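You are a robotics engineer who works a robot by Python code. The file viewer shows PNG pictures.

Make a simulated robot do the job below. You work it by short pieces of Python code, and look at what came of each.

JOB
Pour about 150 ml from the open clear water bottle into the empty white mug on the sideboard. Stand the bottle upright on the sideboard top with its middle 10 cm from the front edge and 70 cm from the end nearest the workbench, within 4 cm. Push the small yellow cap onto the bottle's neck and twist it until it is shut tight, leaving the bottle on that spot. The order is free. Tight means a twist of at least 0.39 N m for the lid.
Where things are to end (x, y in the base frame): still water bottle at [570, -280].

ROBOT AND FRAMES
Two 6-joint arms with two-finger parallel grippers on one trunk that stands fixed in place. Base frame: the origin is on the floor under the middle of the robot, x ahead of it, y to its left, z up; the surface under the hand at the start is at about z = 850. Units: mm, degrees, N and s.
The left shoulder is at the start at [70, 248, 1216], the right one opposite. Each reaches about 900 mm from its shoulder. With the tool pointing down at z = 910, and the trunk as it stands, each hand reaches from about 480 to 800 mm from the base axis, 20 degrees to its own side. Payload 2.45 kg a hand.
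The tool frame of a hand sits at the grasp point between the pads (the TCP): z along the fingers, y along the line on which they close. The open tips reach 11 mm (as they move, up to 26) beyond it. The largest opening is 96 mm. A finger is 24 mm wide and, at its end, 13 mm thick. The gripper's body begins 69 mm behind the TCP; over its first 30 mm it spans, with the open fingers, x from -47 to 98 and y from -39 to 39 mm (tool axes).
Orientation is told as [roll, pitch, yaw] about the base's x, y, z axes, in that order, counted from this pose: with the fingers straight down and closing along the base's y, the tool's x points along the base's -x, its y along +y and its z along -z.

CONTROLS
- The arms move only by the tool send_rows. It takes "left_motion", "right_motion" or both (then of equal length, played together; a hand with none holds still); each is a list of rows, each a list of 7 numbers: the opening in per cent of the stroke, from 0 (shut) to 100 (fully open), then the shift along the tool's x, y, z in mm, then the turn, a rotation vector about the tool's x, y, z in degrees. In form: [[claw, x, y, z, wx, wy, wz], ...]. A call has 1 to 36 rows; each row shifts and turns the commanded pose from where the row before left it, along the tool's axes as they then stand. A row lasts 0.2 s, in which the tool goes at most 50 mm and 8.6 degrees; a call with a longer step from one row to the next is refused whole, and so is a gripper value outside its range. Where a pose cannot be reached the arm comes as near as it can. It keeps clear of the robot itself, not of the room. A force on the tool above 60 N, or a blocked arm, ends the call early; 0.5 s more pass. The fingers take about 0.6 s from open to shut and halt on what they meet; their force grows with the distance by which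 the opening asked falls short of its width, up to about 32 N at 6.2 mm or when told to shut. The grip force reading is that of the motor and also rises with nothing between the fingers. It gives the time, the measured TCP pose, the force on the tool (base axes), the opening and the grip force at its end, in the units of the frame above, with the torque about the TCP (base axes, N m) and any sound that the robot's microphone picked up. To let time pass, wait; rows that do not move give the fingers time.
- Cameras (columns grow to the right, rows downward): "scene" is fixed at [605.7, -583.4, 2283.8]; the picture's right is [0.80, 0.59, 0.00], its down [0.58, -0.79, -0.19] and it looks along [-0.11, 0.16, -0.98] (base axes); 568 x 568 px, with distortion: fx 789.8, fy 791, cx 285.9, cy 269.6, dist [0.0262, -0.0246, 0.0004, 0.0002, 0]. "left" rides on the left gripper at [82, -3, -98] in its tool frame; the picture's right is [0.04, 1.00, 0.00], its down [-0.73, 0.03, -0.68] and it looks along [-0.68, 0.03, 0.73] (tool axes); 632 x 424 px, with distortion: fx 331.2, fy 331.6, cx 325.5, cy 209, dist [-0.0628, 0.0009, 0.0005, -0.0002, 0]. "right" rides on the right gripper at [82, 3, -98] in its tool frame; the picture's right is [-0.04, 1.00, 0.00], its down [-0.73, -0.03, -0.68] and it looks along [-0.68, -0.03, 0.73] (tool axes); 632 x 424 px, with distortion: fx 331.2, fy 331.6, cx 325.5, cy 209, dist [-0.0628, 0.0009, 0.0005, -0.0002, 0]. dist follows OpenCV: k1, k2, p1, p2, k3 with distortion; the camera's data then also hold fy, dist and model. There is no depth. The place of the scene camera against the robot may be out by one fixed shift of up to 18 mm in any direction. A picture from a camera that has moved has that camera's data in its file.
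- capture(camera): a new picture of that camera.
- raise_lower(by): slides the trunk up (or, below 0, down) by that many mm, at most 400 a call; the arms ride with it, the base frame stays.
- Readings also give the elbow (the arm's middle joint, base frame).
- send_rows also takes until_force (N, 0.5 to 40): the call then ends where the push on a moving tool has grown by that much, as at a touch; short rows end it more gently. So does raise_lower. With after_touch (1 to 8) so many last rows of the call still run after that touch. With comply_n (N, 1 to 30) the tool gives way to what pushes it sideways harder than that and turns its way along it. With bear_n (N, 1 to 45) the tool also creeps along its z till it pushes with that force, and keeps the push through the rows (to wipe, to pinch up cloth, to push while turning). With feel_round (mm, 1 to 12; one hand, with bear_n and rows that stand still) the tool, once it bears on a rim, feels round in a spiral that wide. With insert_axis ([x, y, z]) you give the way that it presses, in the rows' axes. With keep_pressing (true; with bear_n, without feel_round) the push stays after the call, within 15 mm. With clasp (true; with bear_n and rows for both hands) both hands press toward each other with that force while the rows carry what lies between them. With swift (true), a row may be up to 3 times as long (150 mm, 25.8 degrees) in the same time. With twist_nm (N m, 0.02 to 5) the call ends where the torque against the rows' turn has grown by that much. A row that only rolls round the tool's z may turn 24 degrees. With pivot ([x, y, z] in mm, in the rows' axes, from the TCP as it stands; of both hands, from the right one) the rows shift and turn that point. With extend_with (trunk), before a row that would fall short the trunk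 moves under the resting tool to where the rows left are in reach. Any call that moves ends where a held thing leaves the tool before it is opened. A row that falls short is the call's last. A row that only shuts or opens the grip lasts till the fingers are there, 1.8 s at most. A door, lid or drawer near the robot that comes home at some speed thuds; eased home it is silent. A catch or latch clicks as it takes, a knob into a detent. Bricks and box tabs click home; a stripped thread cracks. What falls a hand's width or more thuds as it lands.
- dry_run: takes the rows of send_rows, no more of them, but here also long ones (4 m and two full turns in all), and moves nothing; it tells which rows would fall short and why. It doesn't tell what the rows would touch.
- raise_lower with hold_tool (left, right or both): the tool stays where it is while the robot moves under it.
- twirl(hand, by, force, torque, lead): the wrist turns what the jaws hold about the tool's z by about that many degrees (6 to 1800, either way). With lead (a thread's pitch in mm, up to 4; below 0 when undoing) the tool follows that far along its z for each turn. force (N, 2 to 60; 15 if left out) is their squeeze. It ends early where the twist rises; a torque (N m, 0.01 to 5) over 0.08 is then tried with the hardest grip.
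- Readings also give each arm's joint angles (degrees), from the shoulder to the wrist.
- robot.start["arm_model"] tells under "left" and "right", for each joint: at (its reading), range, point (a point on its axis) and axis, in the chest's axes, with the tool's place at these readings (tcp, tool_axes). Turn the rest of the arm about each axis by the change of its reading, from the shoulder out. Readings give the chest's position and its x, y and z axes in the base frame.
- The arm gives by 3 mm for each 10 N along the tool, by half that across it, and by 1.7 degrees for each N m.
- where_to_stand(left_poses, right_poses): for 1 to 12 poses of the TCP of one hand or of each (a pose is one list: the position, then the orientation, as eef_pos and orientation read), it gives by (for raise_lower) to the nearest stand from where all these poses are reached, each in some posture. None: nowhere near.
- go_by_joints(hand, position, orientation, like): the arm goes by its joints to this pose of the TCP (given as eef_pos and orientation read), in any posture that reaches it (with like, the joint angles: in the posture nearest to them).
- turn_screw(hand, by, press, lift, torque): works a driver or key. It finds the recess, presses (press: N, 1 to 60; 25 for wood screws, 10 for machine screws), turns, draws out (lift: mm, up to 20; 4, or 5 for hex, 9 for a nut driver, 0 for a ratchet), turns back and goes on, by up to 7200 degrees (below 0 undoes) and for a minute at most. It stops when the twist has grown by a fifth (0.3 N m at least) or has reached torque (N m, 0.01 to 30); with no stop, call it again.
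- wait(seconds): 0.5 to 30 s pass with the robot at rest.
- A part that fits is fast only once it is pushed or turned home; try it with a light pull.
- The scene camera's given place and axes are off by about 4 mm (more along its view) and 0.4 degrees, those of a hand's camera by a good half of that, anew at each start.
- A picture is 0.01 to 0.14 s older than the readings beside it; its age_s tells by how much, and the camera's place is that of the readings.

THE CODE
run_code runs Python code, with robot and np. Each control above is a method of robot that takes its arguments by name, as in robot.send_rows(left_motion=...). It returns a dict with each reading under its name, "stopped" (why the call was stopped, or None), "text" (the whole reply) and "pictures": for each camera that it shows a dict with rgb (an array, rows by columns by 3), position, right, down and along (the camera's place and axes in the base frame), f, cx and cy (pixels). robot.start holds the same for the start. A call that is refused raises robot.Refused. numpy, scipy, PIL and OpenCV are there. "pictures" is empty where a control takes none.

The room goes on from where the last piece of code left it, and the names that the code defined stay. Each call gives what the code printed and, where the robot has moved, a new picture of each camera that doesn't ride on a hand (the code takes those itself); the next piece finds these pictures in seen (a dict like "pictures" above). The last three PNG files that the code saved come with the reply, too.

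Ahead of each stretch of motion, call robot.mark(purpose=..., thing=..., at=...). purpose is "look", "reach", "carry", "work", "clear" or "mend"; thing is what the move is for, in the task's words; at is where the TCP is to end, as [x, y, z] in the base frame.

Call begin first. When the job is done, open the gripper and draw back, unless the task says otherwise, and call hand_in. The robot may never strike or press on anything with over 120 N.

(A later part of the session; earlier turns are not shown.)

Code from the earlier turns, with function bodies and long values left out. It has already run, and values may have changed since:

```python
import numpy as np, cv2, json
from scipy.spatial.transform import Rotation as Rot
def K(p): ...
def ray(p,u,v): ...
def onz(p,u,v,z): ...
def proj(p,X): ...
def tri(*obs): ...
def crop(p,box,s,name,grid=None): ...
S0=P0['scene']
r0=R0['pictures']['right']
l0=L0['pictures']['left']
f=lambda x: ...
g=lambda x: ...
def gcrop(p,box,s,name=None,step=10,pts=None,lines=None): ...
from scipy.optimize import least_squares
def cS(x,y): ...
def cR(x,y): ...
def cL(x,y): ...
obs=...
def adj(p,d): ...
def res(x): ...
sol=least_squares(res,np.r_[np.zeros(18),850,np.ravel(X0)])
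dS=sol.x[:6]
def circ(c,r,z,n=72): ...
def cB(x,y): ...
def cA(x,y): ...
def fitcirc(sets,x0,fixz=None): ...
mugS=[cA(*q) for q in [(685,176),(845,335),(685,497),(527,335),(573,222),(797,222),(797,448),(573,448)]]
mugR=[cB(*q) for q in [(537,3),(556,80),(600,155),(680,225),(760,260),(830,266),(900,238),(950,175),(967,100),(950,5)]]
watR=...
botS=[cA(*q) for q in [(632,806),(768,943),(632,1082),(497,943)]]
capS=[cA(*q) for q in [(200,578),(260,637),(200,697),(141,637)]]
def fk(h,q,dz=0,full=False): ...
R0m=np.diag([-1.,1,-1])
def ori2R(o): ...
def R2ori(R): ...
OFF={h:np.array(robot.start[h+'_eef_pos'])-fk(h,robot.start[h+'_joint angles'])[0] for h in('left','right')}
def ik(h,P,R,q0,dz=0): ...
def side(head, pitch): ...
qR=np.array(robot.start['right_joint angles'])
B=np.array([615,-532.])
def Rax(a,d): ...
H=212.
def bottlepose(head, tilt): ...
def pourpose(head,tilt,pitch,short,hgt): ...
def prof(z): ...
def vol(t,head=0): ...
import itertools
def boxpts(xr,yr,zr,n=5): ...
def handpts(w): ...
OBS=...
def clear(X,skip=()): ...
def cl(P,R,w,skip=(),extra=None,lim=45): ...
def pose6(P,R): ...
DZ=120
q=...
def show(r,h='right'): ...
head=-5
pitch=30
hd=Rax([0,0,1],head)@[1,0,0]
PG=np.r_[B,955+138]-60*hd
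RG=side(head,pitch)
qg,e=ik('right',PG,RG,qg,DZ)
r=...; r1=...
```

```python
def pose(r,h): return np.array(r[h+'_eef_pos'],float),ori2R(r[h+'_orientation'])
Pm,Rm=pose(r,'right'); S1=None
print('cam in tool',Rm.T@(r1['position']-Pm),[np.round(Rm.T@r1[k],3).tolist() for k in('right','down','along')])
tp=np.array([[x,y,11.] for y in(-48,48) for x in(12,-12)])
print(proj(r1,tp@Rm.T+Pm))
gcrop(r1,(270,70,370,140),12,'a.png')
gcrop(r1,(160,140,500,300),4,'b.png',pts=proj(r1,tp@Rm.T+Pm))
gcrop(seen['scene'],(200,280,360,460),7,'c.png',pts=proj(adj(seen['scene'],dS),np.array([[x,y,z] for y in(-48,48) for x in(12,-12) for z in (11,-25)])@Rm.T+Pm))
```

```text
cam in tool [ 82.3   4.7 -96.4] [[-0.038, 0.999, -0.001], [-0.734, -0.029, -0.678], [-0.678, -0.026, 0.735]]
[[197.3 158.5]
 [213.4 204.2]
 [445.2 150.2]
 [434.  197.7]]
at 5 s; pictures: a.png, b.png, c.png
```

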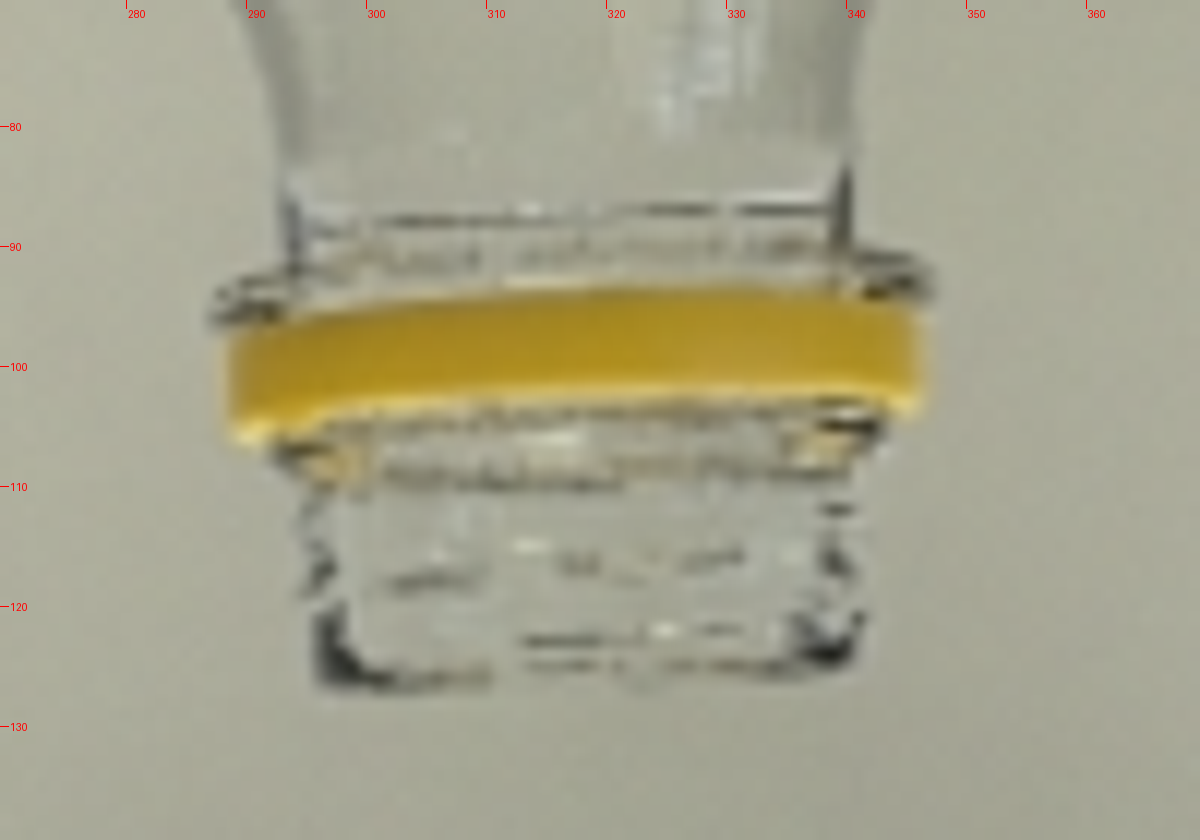

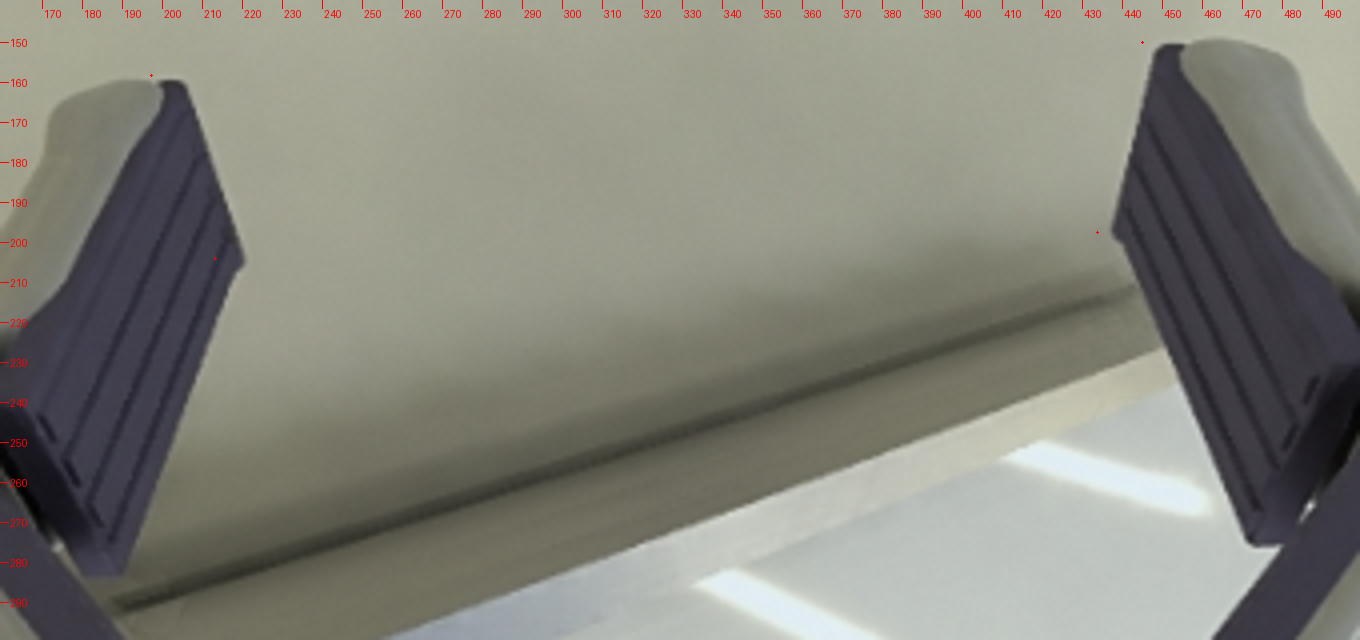

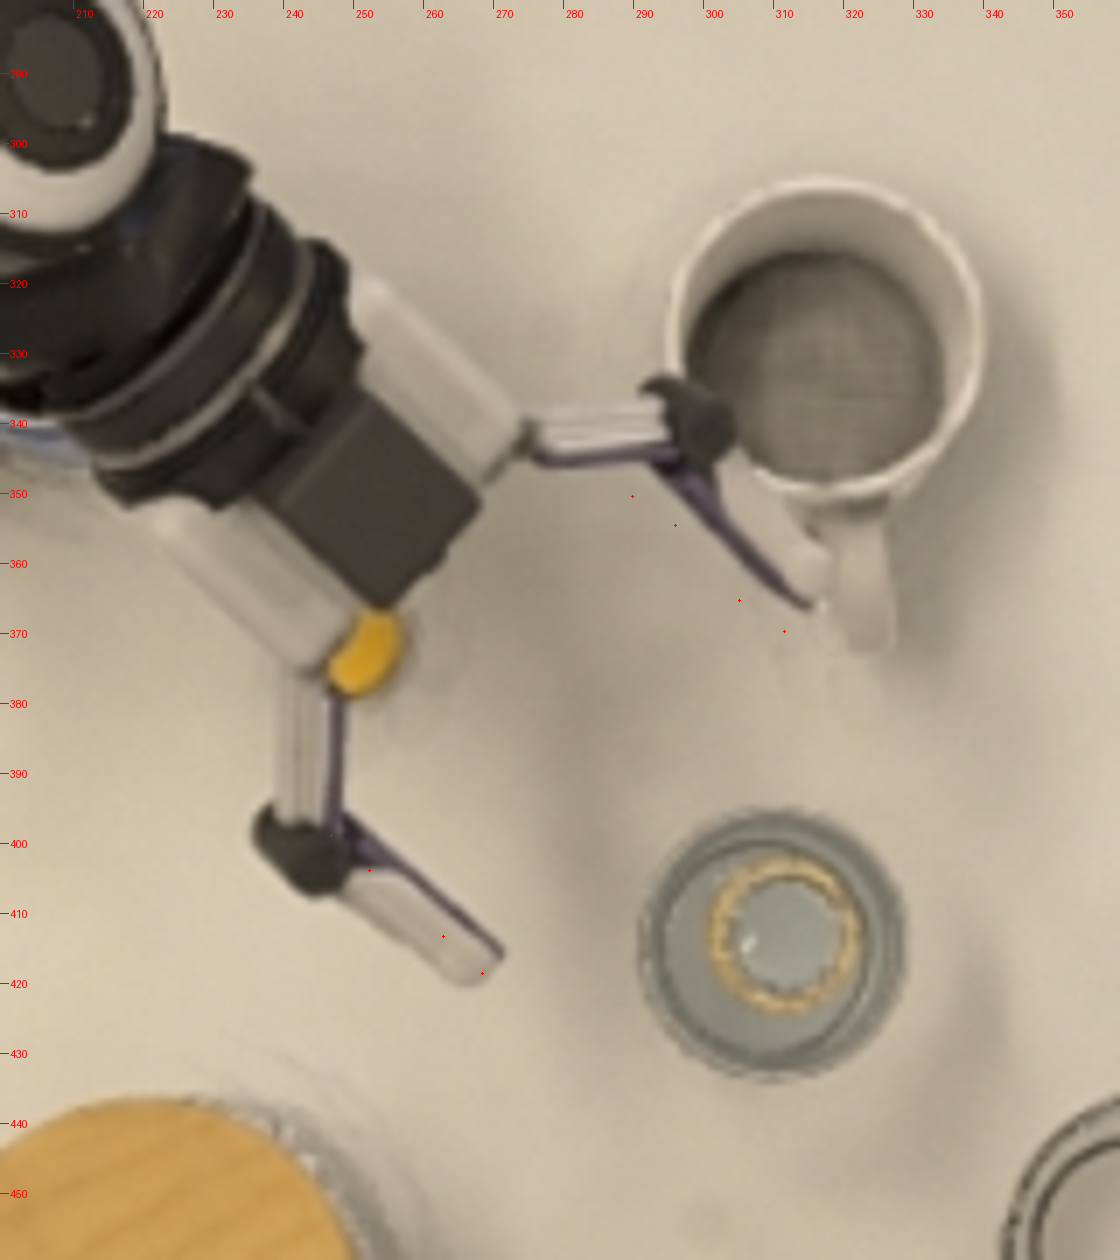

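```python
S1=seen['scene']
def c3(x,y): return (200+x/7-0.5,280+y/7-0.5)
tipS=[c3(503,956),c3(810,608)]
tipT=np.array([[-12,-48,11.],[-12,48,11.]])@Rm.T+Pm
tipR=[(206,159.8),(220.6,205),(448.3,150.8),(437.6,198)]
tipT4=tp@Rm.T+Pm
def cN(x,y): return (270+x/12-0.5,70+y/12-0.5)
ringc=cN(573,372); topc=cN(586,676)
def cB8(x,y): return (x/8-0.5,20+y/8-0.5)
ringR0=[cB8(*q) for q in[(2,905),(60,923),(120,965),(170,1020),(192,1075)]]
def res2(x):
    cs=[adj(S0,x[0:6]),adj(r0,x[6:12]),adj(l0,x[12:18])]; c1=adj(r1,x[18:24]); zt=x[24]; dt=x[25:28]; b=x[28:30]; zr,zt2,zw=x[30:33]; X=x[33:].reshape(-1,3); r=[]
    for o,Xi in zip(obs,X):
        for c,uv in zip(cs,o[2:]):
            if uv: r+=list((proj(c,Xi)[0]-uv)/(0.5 if o[0][0] in 'pb' else 1))
        if o[1]: r.append((Xi[2]-zt)/0.5)
    r+=list(((proj(cs[0],tipT+dt)-tipS)/0.6).ravel())+list(((proj(c1,tipT4+dt)-tipR)/1.5).ravel())+list(dt/1.0)
    r+=list((proj(c1,np.r_[b,zr])[0]-ringc)/0.7)+list((proj(c1,np.r_[b,zt2])[0]-topc)/0.7)
    r+=list((proj(cs[0],np.r_[b,zr])[0]-cA(645,936))/0.4)
    r+=[(np.linalg.norm(onz(cs[1],u,v,zr)[:2]-b)-15.2)/1.0 for u,v in ringR0]
    r+=[(np.linalg.norm(onz(cs[1],u,v,zw)[:2]-b)-28.5)/1.5 for u,v in watR]
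    r+=list((proj(c1,X[-1])[0]-(g(945),g(60)))/1.5)
    r+=list(x[0:3]/10)+list(x[3:6]/0.25)+[(zt-850)/5]
    for i in(6,12,18): r+=list(x[i:i+3]/1.5)+list(x[i+3:i+6]/0.2)
    return np.array(r)
s2=least_squares(res2,np.r_[sol.x[:18],np.zeros(6),850,0,0,0,B,1050,1063,991,sol.x[19:]])
np.set_printoptions(precision=2)
print(s2.x[:24].reshape(4,6),s2.x[24:33],s2.cost)
dS=s2.x[:6]; Sc=adj(S0,dS); rc=adj(r0,s2.x[6:12])
print('mug',fitcirc([(Sc,mugS),(rc,mugR)],[539,-407,40,940]))
print('bottle r',fitcirc([(Sc,botS)],[614,-530,30,980],980))
print('cap',fitcirc([(Sc,capS)],[483,-534,15,864],864))
c1=adj(r1,s2.x[18:24]); b=s2.x[28:30]
def atplane(c,u,v,P,n):
    o,d=ray(c,u,v); return o+d*((P-o)@n)/(d@n)
for nm,a,b_ in[('ring',cN(226,385),cN(922,360)),('flange',cN(210,318),cN(935,290)),('neck',cN(315,670),cN(858,650)),('ring top',cN(228,440),cN(922,415))]:
    A=atplane(c1,*a,np.r_[b,1000],hd);A2=atplane(c1,*b_,np.r_[b,1000],hd); print(nm,np.linalg.norm(A-A2),(A+A2)/2)
print('jar top',tri((Sc,f(550),f(1173)),(c1,-10,68)))
print('blue',onz(Sc,f(520),f(800),945),'handle',onz(Sc,*cA(722,640),930))
```

```text
[[-9.62  3.92  1.62  0.19  0.08  0.25]
 [-1.05 -2.11  2.25  0.02 -0.17 -0.06]
 [ 0.22 -0.21 -1.21  0.12 -0.01 -0.17]
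 [-1.35 -0.57 -0.68  0.06  0.04 -0.06]] [ 848.26    1.07    1.24   -0.1   615.12 -537.06 1049.23 1062.6   990.89] 15.580027762919944
mug (array([ 539.42, -411.76,   39.14,  947.07]), np.float64(0.7914657156689628))
bottle r (array([ 614.65, -537.61,   31.42,  980.  ]), np.float64(0.02155782376365778))
cap (array([ 482.35, -538.01,   15.14,  864.  ]), np.float64(0.06037378568720975))
ring 31.192664855796178 [ 615.11 -537.16 1049.29]
flange 32.401244255967946 [ 615.12 -537.11 1046.33]
neck 24.645153600366537 [ 615.12 -537.09 1061.89]
ring top 31.17784818068429 [ 615.11 -537.21 1051.67]
jar top (array([ 556.81, -684.17, 1029.99]), [np.float64(7.003022513146291), np.float64(7.003022513146376)])
blue [ 381.26 -512.96  945.  ] handle [ 589.93 -464.58  930.  ]
at 5 s; pictures: none, as the robot has not moved
```

```python
from scipy.interpolate import CubicSpline, PchipInterpolator
from scipy.spatial.transform import RotationSpline, Slerp
B=np.array([615,-537.5]); M=np.array([539.5,-412.])
OBS.update({'white':(539.5,-412,39,948),'whandle':(580,-457,14,940),'blue':(381,-513,41,950),'bhandle':(378,-565,16,940),'jar':(552,-688,53,1042),'glass':(734,-539,42,940),'jug':(768,-420,42,950),'cap':(482.5,-538,15,865),'bottle':(*B,32,990),'shoulder':(*B,23,1020),'neck':(*B,17,1062)})
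def torows(P0,R0,poses,claws):
    rows=[];P,R=P0,R0
    if np.isscalar(claws): claws=[claws]*len(poses)
    for (Pn,Rn),c in zip(poses,claws):
        rows.append([float(c),*map(float,R.T@(Pn-P)),*map(float,Rot.from_matrix(R.T@Rn).as_rotvec(degrees=True))]); P,R=Pn,Rn
    return rows
def ease(n,a=0.3,b=0.3):
    t=np.linspace(0,1,2001); v=np.ones_like(t)
    if a: v=np.minimum(v,np.sin(np.pi/2*np.clip(t/a,0,1))*0.9+0.1)
    if b: v=np.minimum(v,np.sin(np.pi/2*np.clip((1-t)/b,0,1))*0.9+0.1)
    s=np.cumsum(v); s=(s-s[0])/(s[-1]-s[0]); return np.interp(np.arange(1,n+1)/n,t,s)
def path(way,n,a=0.3,b=0.3,wrot=4.):
    Ps=np.array([w[0] for w in way]); Rs=Rot.from_matrix([w[1] for w in way])
    d=[np.hypot(np.linalg.norm(Ps[i+1]-Ps[i]),wrot*np.degrees((Rs[i].inv()*Rs[i+1]).magnitude())) for i in range(len(way)-1)]
    u=np.r_[0,np.cumsum(d)]/np.sum(d); s=np.clip(ease(n,a,b),0,1)
    fp=PchipInterpolator(u,Ps); rv=(Rs*Rs[0].inv()).as_rotvec(); fr=PchipInterpolator(u,rv)
    return [(fp(x),(Rot.from_rotvec(fr(x))*Rs[0]).as_matrix()) for x in s]
def check(h,poses,q0,w=96,skip=(),extra=None,verbose=True,dz=120):
    q=np.array(q0,float); mn={}
    for P,R in poses:
        q2,e=ik(h,P,R,q,dz); c=cl(P,R,w,skip,extra)
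        if verbose: print(np.round(P),np.round(q2),'dq',round(np.abs(q2-q).max()),'err',round(e,1),c)
        q=q2
    return q
def mx(rows): a=np.array(rows); return len(a),np.linalg.norm(a[:,1:4],axis=1).max().round(1),np.linalg.norm(a[:,4:],axis=1).max().round(1)
PB=np.r_[B,953.]-1.5*hd
ps=path([(Pm,Rm),(np.r_[B,1005]-20*hd,RG),(PB,RG)],8)
check('right',ps,r['right_joint angles'])
rows=torows(Pm,Rm,ps,100); print(mx(rows))
r=robot.send_rows(right_motion=rows); show(r)
r2=robot.capture(camera='right')['pictures']['right']; gcrop(r2,(0,0,632,424),2,'a.png',step=50)
```

```text
[ 561. -530. 1083.] [139.  71.   0. 114. -16.  32. -54.] dq 6 err 0.0 {}
[ 569. -531. 1066.] [132.  65.   0. 111. -25.  35. -39.] dq 15 err 0.0 {'jar': 39, 'neck': 39}
[ 579. -533. 1045.] [125.  59.   0. 107. -31.  39. -27.] dq 12 err 0.0 {'jar': 28, 'shoulder': 35, 'neck': 34}
[ 588. -535. 1023.] [119.  54.   0. 103. -34.  42. -19.] dq 8 err 0.0 {'blue': 41, 'jar': 26, 'bottle': 27, 'shoulder': 27, 'neck': 32}
[ 596. -536. 1002.] [113.  50.   0.  99. -36.  45. -12.] dq 7 err 0.0 {'blue': 26, 'jar': 26, 'bottle': 17, 'shoulder': 25, 'neck': 31}
[ 604. -537.  980.] [108.  46.   0.  96. -37.  47.  -7.] dq 5 err 0.0 {'white': 40, 'whandle': 34, 'blue': 18, 'jar': 26, 'bottle': 15, 'shoulder': 24, 'neck': 29}
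[ 611. -537.  961.] [103.  44.   0.  92. -37.  48.  -3.] dq 4 err 0.0 {'white': 29, 'whandle': 21, 'blue': 24, 'jar': 26, 'bottle': 15, 'shoulder': 24, 'neck': 23}
[ 614. -537.  953.] [102.  42.   0.  90. -37.  49.  -2.] dq 2 err 0.0 {'white': 23, 'whandle': 12, 'blue': 27, 'jar': 26, 'cap': 38, 'bottle': 14, 'shoulder': 16, 'neck': 20}
(8, np.float64(23.3), np.float64(0.1))
t 8.1 stopped None
right {'eef_pos': [612.6, -535.5, 955.5], 'orientation': [-0.2, -59.7, -4.8], 'contact_force': [-0.2, -0.5, 1.3], 'ft_torque': [0.0, 0.0, 0.02], 'grip_width': 95.9, 'grasp_force': 0.0, 'joint angles': [102.2, 42.5, 0.0, 91.5, -35.9, 49.0, -2.8], 'elbow': [343.3, -500.8, 1362.6]}
chest [6.7, -2.1, 1335.3]
at 8 s; pictures: scene, a.png
```

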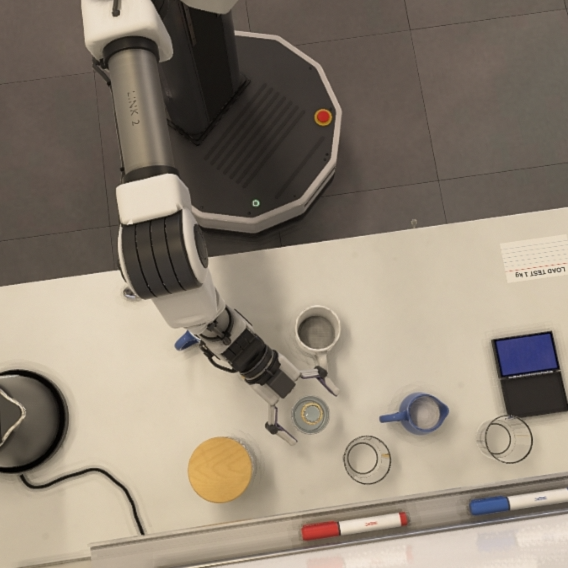

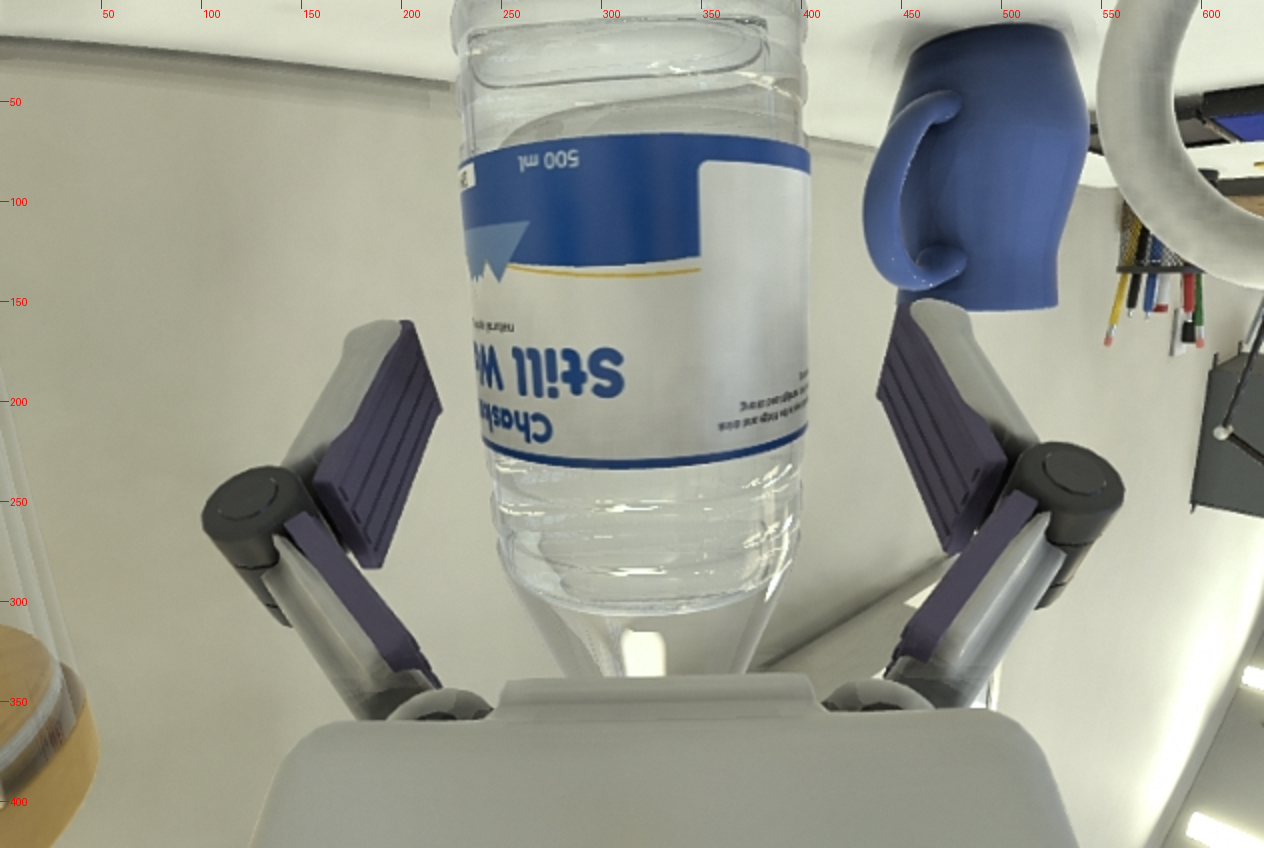

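```python
CMD={'right':(PG.copy(),RG.copy()),'left':(np.array(robot.start['left_eef_pos']),R0m.copy())}
def integ(P,R,rows):
    for w in rows:
        P=P+R@np.array(w[1:4]); R=R@Rot.from_rotvec(w[4:],degrees=True).as_matrix()
    return P,R
CMD['right']=integ(*CMD['right'],rows); print(CMD['right'][0],R2ori(CMD['right'][1]))
def go(h,poses,claws,**kw):
    global r
    rows=torows(*CMD[h],poses,claws); print(mx(rows))
    r=robot.send_rows(**{h+'_motion':rows},**kw)
    CMD[h]=poses[-1] if r['stopped'] is None else pose(r,h)
    show(r,h); print('cmd',CMD[h][0],R2ori(CMD[h][1])); return r
Pc=CMD['right'][0]; PB=Pc+np.array([1.0,-2.6,-1.8])
ps=[(Pc+(PB-Pc)*0.6,RG),(PB,RG),(PB,RG),(PB,RG),(PB,RG),(PB,RG),(PB,RG)]
r=go('right',ps,[88,76,68,61.5,61.5,61.5,61.5]); print(r['text'])
r3=robot.capture(camera='right')['pictures']['right']; gcrop(r3,(0,0,632,424),2,'a.png',step=50)
```

```text
[ 611.79 -535.63  954.71] [ -0.2 -59.9  -4.7]
(7, np.float64(2.0), np.float64(0.2))
t 10.3 stopped None
right {'eef_pos': [613.3, -537.9, 954.7], 'orientation': [-0.1, -60.0, -4.9], 'contact_force': [-0.1, -1.1, 2.6], 'mean force': [0.27, -0.95, 1.47], 'ft_torque': [-0.06, -0.04, 0.0], 'grip_width': 61.3, 'grasp_force': 9.9, 'joint angles': [101.5, 42.4, 0.0, 90.5, -36.4, 49.2, -1.8], 'elbow': [348.0, -500.8, 1361.1]}
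chest [6.5, -2.1, 1335.3]
cmd [ 612.79 -538.23  952.91] [ -0. -60.  -5.]
t: 10.3
left_eef_pos: [680.0, 247.1, 1188.6]
left_orientation: [0.1, 0.1, 0.0]
left_contact_force: [0.3, 0.3, 0.2]
left_mean force: [-0.12, 0.15, 0.11]
left_ft_torque: [-0.01, 0.0, 0.0]
left_grip_width: 95.9
left_grasp_force: 0.3
left_joint angles: [126.0, 0.1, 0.0, 67.2, 0.0, -58.7, 0.0]
left_elbow: [389.9, 248.4, 1531.4]
right_eef_pos: [613.3, -537.9, 954.7]
right_orientation: [-0.1, -60.0, -4.9]
right_contact_force: [-0.1, -1.1, 2.6]
right_mean force: [0.27, -0.95, 1.47]
right_ft_torque: [-0.06, -0.04, 0.0]
right_grip_width: 61.3
right_grasp_force: 9.9
right_joint angles: [101.5, 42.4, 0.0, 90.5, -36.4, 49.2, -1.8]
right_elbow: [348.0, -500.8, 1361.1]
right joints allow a turn about the tool's z of: [170.0, -170.0]
trunk travel left (down, up): [-820.0, 20.0]
chest position: [6.5, -2.1, 1335.3]
chest axes: [[1.0, 0.0, -0.0042], [0.0001, 1.0, 0.0014], [0.0042, -0.0014, 1.0]]
at 10 s; pictures: scene, a.png
```

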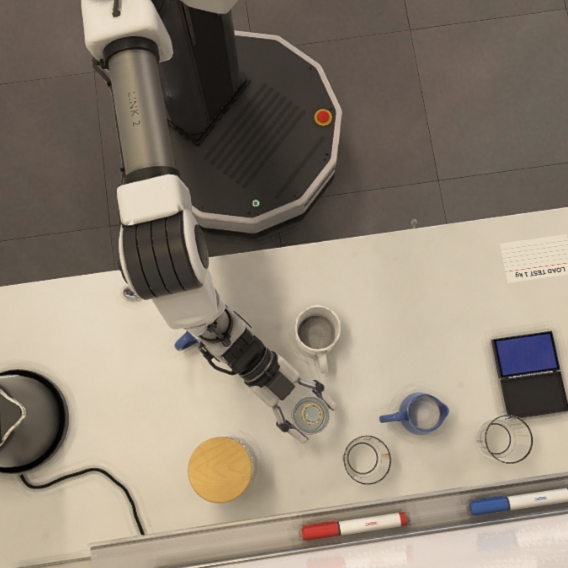

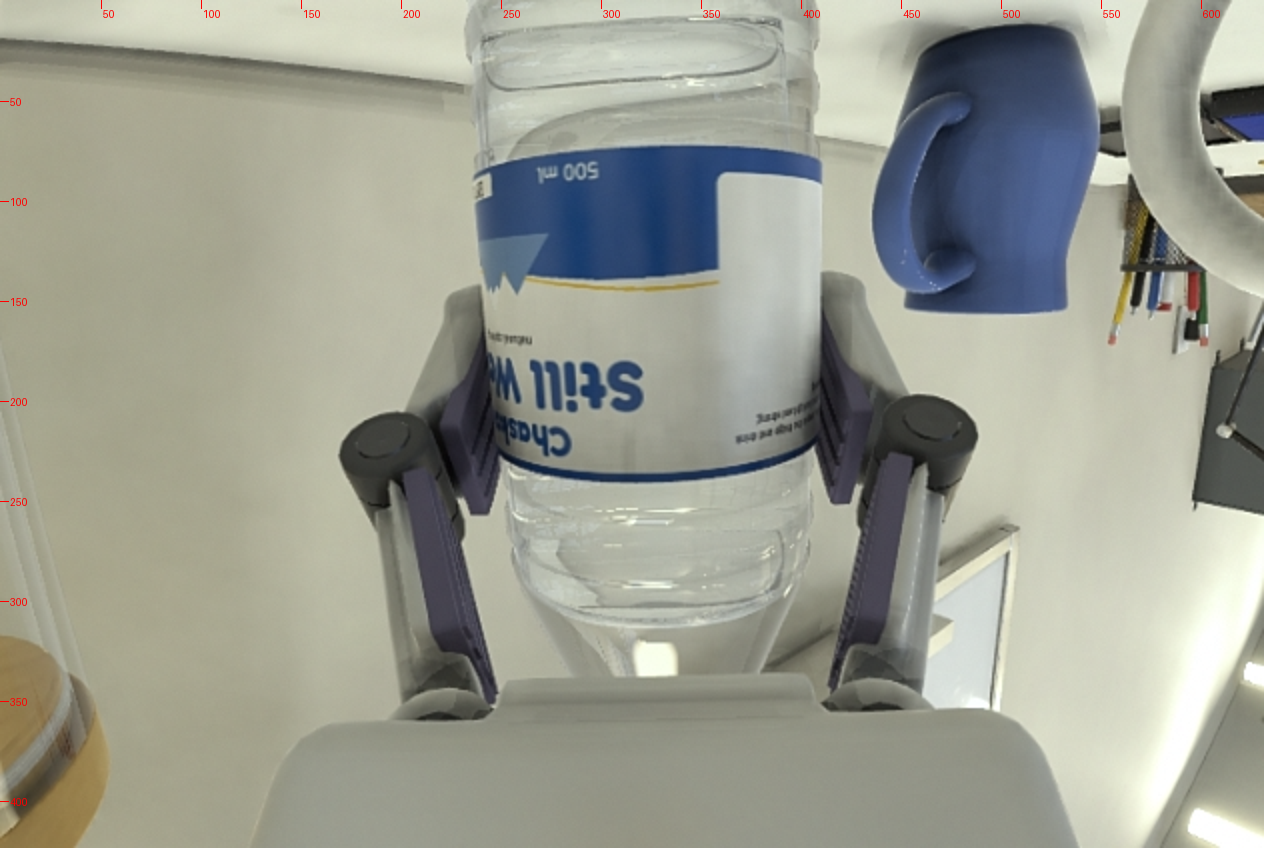

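```python
GH=104.; pitch=30
RS=side(0,pitch)   # tool in the bottle frame
TB=np.array([-1.5,0,GH])  # TCP in the bottle frame (origin: base centre)
def tool_from_bottle(base,Rb): return base+Rb@TB,Rb@RS
def pourpose(head,tilt,short,hgt):
    Rb=bottlepose(head,tilt); d=Rax([0,0,1],head)@np.array([0,-1,0])
    lip=np.r_[M,947.5+hgt]-short*d
    return tool_from_bottle(lip-Rb@np.array([0,-12,H]),Rb)
bp=np.vstack([circ((0,0),rr,z,24) for z,rr in[(0,28),(6,32),(40,32),(80,32),(110,32),(135,32),(150,27),(165,22),(180,17),(190,14),(196,16.3),(202,15.6),(212,12.5)]])
BPT=(bp-TB)@RS
HP=-35
SK=('bottle','shoulder','neck')
P0_,R0_=CMD['right']
way=[(P0_,R0_),(P0_+[2,0,60],RG),(P0_+[10,30,112],side(-7,30)),(np.array([640,-410,1075.]),bottlepose(-18,3)@RS),pourpose(HP,22,62,178),pourpose(HP,45,32,105),pourpose(HP,60,21,58)]
for w in way: print(w[0])
ps=path(way,27,0.2,0.25,wrot=3.0)
check('right',ps,r['right_joint angles'],w=62,skip=SK,extra=BPT)
print(mx(torows(*CMD['right'],ps,58)))
print('pour');check('right',[pourpose(HP,t,s,h) for t,s,h in[(66,19,40),(72,18,27),(76,18,22),(80,18,20),(86,18,20),(90,18,22)]],[95,5,0,105,0,90,60],w=62,skip=SK,extra=BPT)
print(robot.dry_run(right_motion=torows(*CMD['right'],ps,58))['text'])
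```

```text
[ 612.79 -538.23  952.91]
[ 614.79 -538.23 1012.91]
[ 622.79 -508.23 1064.91]
[ 640. -410. 1075.]
[ 603.42 -318.1  1029.86]
[ 605.3  -315.42  984.62]
[ 607.4  -312.41  961.89]
[ 613. -538.  958.] [103.  43.   0.  91. -37.  48.  -2.] dq 1 err 0.0 {'white': 39, 'whandle': 19, 'blue': 26, 'jar': 42, 'cap': 43, 'table': 4}
[ 613. -538.  969.] [105.  44.   0.  92. -37.  47.  -4.] dq 2 err 0.0 {'white': 42, 'whandle': 27, 'blue': 26, 'jar': 42, 'table': 14}
[ 613. -538.  984.] [108.  46.   0.  94. -36.  46.  -6.] dq 3 err 0.0 {'white': 42, 'whandle': 41, 'blue': 28, 'jar': 42, 'table': 30}
[ 614. -538. 1002.] [112.  47.   0.  96. -36.  43.  -9.] dq 4 err 0.0 {'white': 44, 'whandle': 42, 'blue': 37, 'jar': 42, 'glass': 44}
[ 615. -537. 1022.] [116.  49.   0.  98. -35.  41. -12.] dq 4 err 0.0 {'whandle': 42, 'jar': 44, 'glass': 43}
[ 618. -528. 1045.] [120.  49.   0. 101. -30.  40. -17.] dq 5 err 0.0 {'whandle': 36, 'glass': 41}
[ 621. -514. 1062.] [123.  48.   0. 104. -25.  40. -21.] dq 5 err 0.0 {'whandle': 34}
[ 625. -499. 1067.] [123.  45.   0. 106. -21.  42. -21.] dq 4 err 0.0 {'whandle': 31}
[ 629. -480. 1070.] [122.  41.   0. 108. -16.  45. -20.] dq 5 err 0.0 {'whandle': 29}
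[ 634. -459. 1073.] [122.  36.   0. 110. -10.  49. -18.] dq 6 err 0.0 {'white': 44, 'whandle': 31}
[ 638. -437. 1074.] [121.  30.   0. 111.  -4.  51. -15.] dq 6 err 0.0 {'white': 42, 'whandle': 37}
[ 640. -416. 1075.] [120.  25.   0. 112.   1.  54. -11.] dq 5 err 0.0 {'white': 42}
[ 639. -399. 1074.] [120.  20.   0. 113.   6.  55.  -7.] dq 5 err 0.0 {'white': 43}
[ 634. -379. 1070.] [119.  15.   0. 114.  11.  58.  -2.] dq 5 err 0.0 {'white': 43}
[ 626. -360. 1063.] [117.  10.   0. 116.  16.  60.   5.] dq 7 err 0.0 {}
[ 617. -343. 1055.] [116.   5.   0. 117.  20.  63.  12.] dq 7 err 0.0 {}
[ 609. -329. 1045.] [114.   1.   0. 117.  22.  65.  19.] dq 7 err 0.0 {}
[ 604. -320. 1035.] [112.  -0.   0. 117.  23.  67.  25.] dq 6 err 0.0 {}
[ 603. -318. 1026.] [110.   0.   0. 117.  21.  69.  30.] dq 5 err 0.0 {}
[ 604. -317. 1014.] [108.   2.   0. 116.  17.  72.  35.] dq 6 err 0.0 {'white': 44}
[ 604. -316. 1002.] [105.   3.   0. 114.  13.  76.  41.] dq 6 err 0.0 {'white': 36}
[ 605. -316.  990.] [102.   4.   0. 113.   9.  79.  47.] dq 6 err 0.0 {'white': 26, 'table': 43}
[ 606. -315.  980.] [ 99.   5.   0. 111.   7.  82.  52.] dq 5 err 0.0 {'white': 23, 'table': 39}
[ 606. -314.  973.] [ 97.   6.   0. 109.   5.  85.  57.] dq 4 err 0.0 {'white': 24, 'table': 37}
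[ 607. -313.  967.] [ 95.   6.   0. 108.   3.  87.  60.] dq 3 err 0.0 {'white': 27, 'table': 36}
[ 607. -313.  964.] [ 94.   6.   0. 107.   3.  88.  62.] dq 2 err 0.0 {'white': 25, 'table': 35}
[ 607. -312.  962.] [ 93.   6.   0. 106.   2.  89.  64.] dq 1 err 0.0 {'white': 22, 'table': 35}
(27, np.float64(24.6), np.float64(6.3))
pour
[ 609. -311.  955.] [ 91.   6.   0. 104.   1.  91.  69.] dq 9 err 0.0 {'white': 14, 'table': 35}
[ 610. -309.  953.] [ 89.   7.   0. 102.  -0.  94.  74.] dq 5 err 0.0 {'white': 14, 'table': 41}
[ 610. -308.  955.] [ 88.   7.   0. 101.  -1.  96.  78.] dq 3 err 0.0 {'white': 12}
[ 611. -308.  961.] [ 88.   7.   0. 101.  -1.  98.  81.] dq 3 err 0.0 {'white': 12}
[ 611. -307.  972.] [ 88.   7.   0. 101.  -2. 101.  86.] dq 5 err 0.0 {'white': 14}
[ 611. -308.  982.] [ 88.   7.   0. 102.  -2. 103.  90.] dq 3 err 0.0 {'white': 17}
every row is in reach
at 10 s; pictures: scene
```

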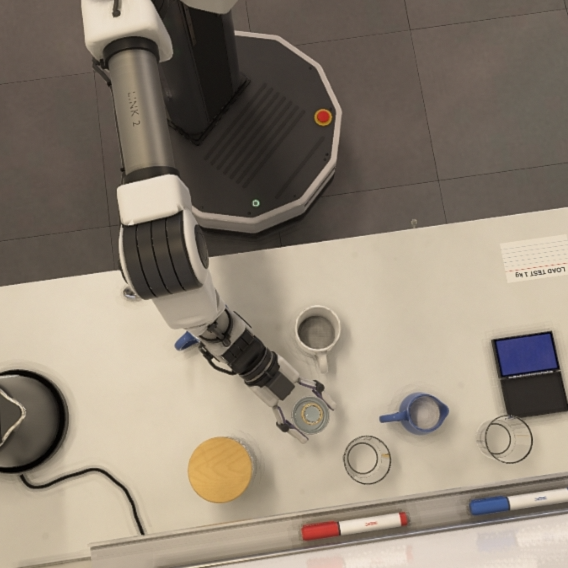

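```python
CL=57.8
way=[(P0_,R0_),(P0_+[2,0,60],RG),(P0_+[10,30,112],side(-7,30)),(np.array([638,-410,1075.]),bottlepose(-18,3)@RS),pourpose(HP,22,58,178),pourpose(HP,45,24,102)]
ps=[(P0_,R0_)]*2+path(way,23,0.2,0.25,wrot=3.0)
robot.mark(purpose='carry',thing='open clear water bottle',at=[float(x) for x in way[-1][0]])
r=go('right',ps,CL)
w=robot.wait(seconds=3); print(w['text'])
r4=robot.capture(camera='right')['pictures']['right']; gcrop(r4,(0,0,632,424),2,'a.png',step=50)
S2=robot.capture(camera='scene')['pictures']['scene']
def bottle_from_tool(P,R): Rb=R@RS.T; return P-Rb@TB,Rb
def overlay(S,r_,name,box=(270,250,430,380)):
    base,Rb=bottle_from_tool(*pose(r_,'right'))
    X=np.vstack([circ((0,0),rr,z,24) for z,rr in[(3,31),(199,15.6),(212,12.3)]])@Rb.T+base
    gcrop(S,box,8,name,pts=proj(adj(S,dS),np.vstack([X,circ(M,39,947,36)])))
overlay(S2,w,'b.png')
```

```text
(25, np.float64(25.9), np.float64(5.3))
t 15.9 stopped None
right {'eef_pos': [601.8, -321.9, 982.8], 'orientation': [63.3, -37.8, -85.7], 'contact_force': [0.4, 0.4, -4.3], 'ft_torque': [-0.1, 0.06, 0.02], 'grip_width': 60.2, 'grasp_force': 19.5, 'joint angles': [99.9, 6.1, 0.0, 112.2, 6.8, 81.9, 49.6], 'elbow': [443.6, -288.3, 1370.8]}
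chest [7.9, -0.2, 1335.4]
cmd [ 600.71 -321.97  981.62] [ 63.43 -37.76 -85.77]
t: 18.9
left_eef_pos: [680.0, 247.4, 1188.4]
left_orientation: [0.1, 0.1, 0.0]
left_contact_force: [0.8, -0.1, -0.3]
left_mean force: [0.11, 0.15, -0.04]
left_ft_torque: [-0.02, 0.01, 0.0]
left_grip_width: 95.9
left_grasp_force: 0.1
left_joint angles: [126.3, 0.0, 0.0, 67.6, 0.0, -58.6, 0.0]
left_elbow: [390.6, 246.7, 1532.9]
right_eef_pos: [601.7, -321.9, 983.0]
right_orientation: [63.2, -37.8, -85.7]
right_contact_force: [-0.1, -0.3, -3.7]
right_mean force: [-0.05, 0.06, -4.14]
right_ft_torque: [-0.06, 0.03, -0.01]
right_grip_width: 60.2
right_grasp_force: 19.2
right_joint angles: [99.9, 6.1, 0.0, 112.3, 6.8, 81.9, 49.5]
right_elbow: [443.6, -288.3, 1370.8]
trunk travel left (down, up): [-820.0, 20.0]
chest position: [7.8, 0.0, 1335.4]
chest axes: [[1.0, 0.0, -0.0051], [0.0, 1.0, 0.0005], [0.0051, -0.0005, 1.0]]
at 19 s; pictures: scene, a.png, b.png
```

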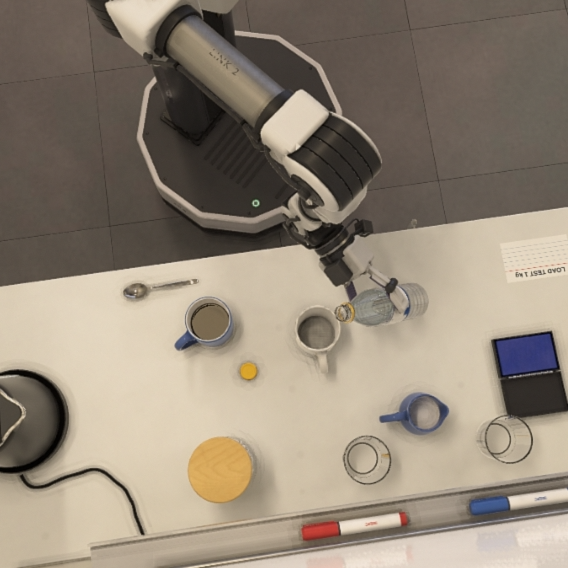

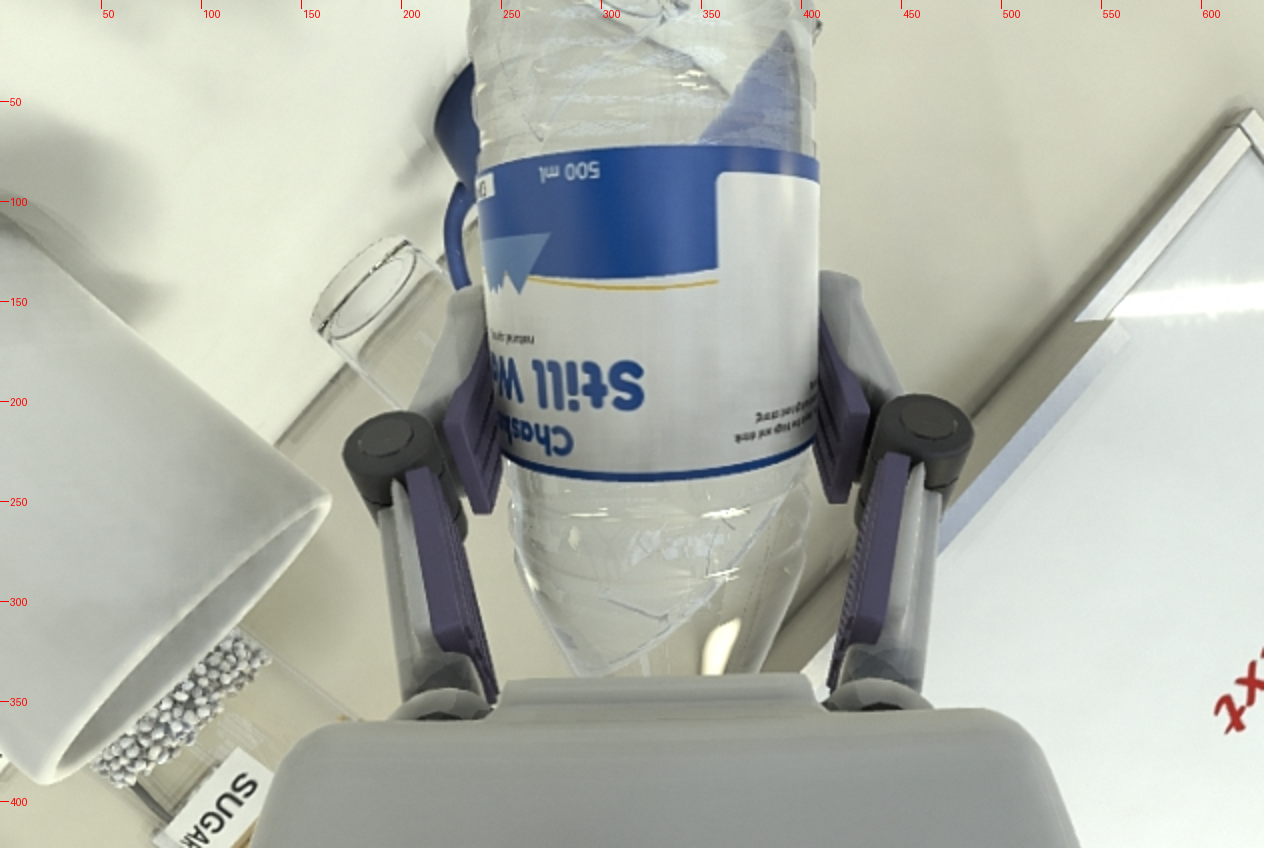

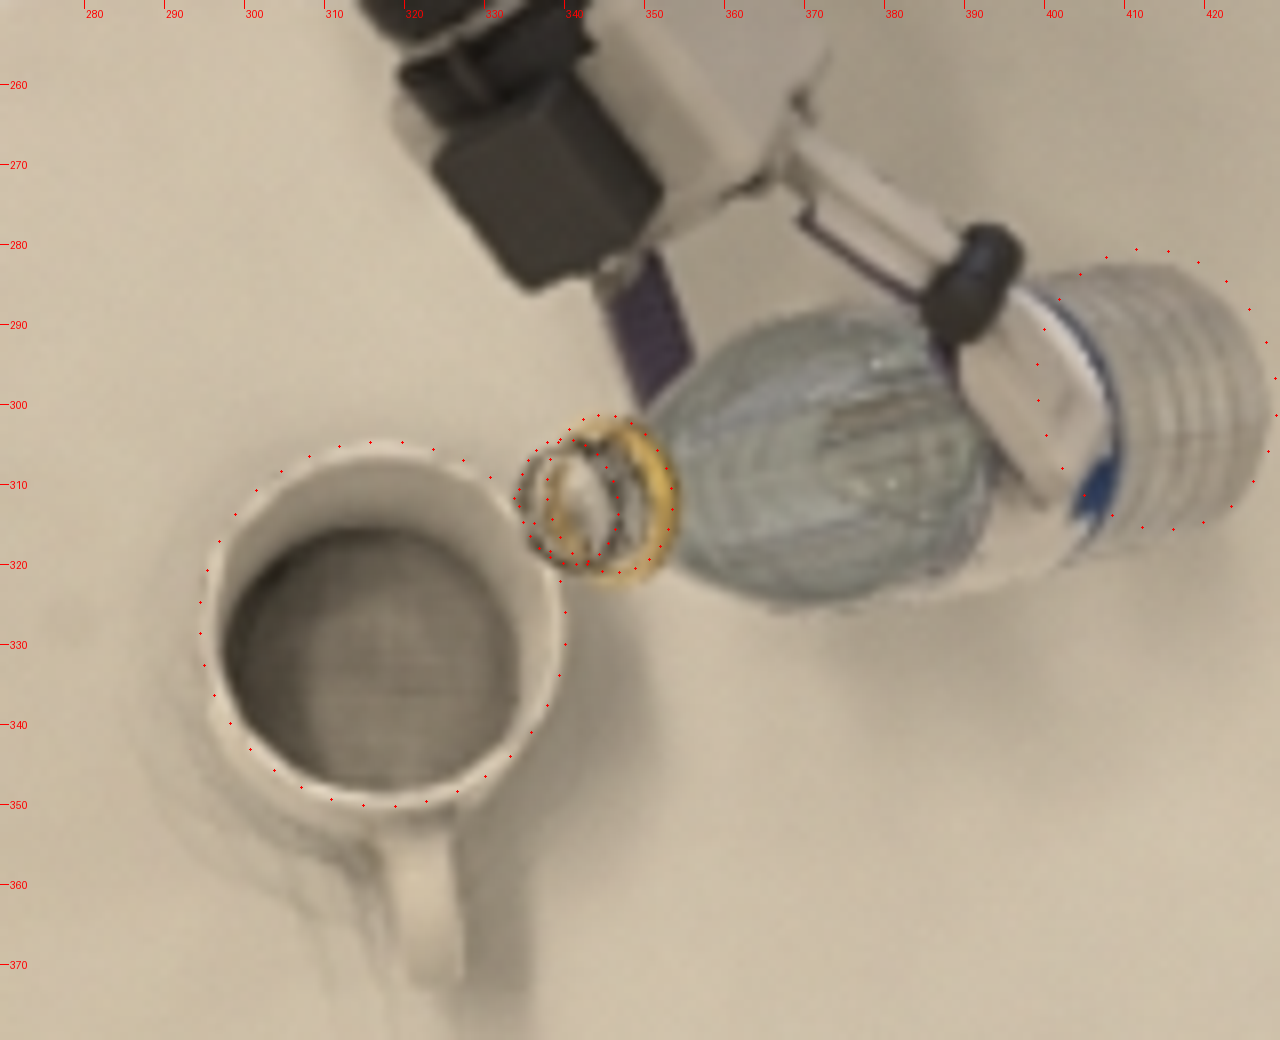

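```python
TT=[45,60,66,72,76,80,86,92]; SH=[24,19,18,17,17,17,17,17]; HG=[102,58,42,29,24,22,21,22]
def pp(t): return pourpose(HP,t,float(PchipInterpolator(TT,SH)(t)),float(PchipInterpolator(TT,HG)(t)))
def fz(w): return w['right_mean force'][2]
print([k for k in w.keys() if 'mean' in k])
robot.mark(purpose='work',thing='pour water from the bottle into the white mug',at=[float(x) for x in pp(84)[0]])
ts=45+(71-45)*ease(10,0.3,0.5)
r=go('right',[pp(t) for t in ts],CL)
w=robot.wait(seconds=3); print(w['t'],w['right_mean force'],w['left_mean force'],w['right_ft_torque'])
r4=robot.capture(camera='right')['pictures']['right']; gcrop(r4,(0,0,632,424),2,'a.png',step=50)
S2=robot.capture(camera='scene')['pictures']['scene']; overlay(S2,w,'b.png',(280,250,450,380))
```

```text
['left_mean force', 'right_mean force']
(10, np.float64(5.2), np.float64(3.5))
t 21.4 stopped None
right {'eef_pos': [608.9, -311.0, 955.1], 'orientation': [80.1, -16.3, -93.7], 'contact_force': [0.5, -0.1, -3.5], 'ft_torque': [-0.08, 0.11, -0.02], 'grip_width': 60.2, 'grasp_force': 19.8, 'joint angles': [89.5, 6.7, 0.0, 102.9, -0.3, 94.2, 73.5], 'elbow': [445.7, -289.6, 1298.4]}
chest [7.8, 0.1, 1335.4]
cmd [ 608.86 -310.32  954.4 ] [ 80.23 -16.38 -93.59]
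24.6 [-0.03, 0.04, -4.15] [0.11, -0.06, 0.13] [-0.08, 0.06, 0.02]
at 25 s; pictures: scene, a.png, b.png
```

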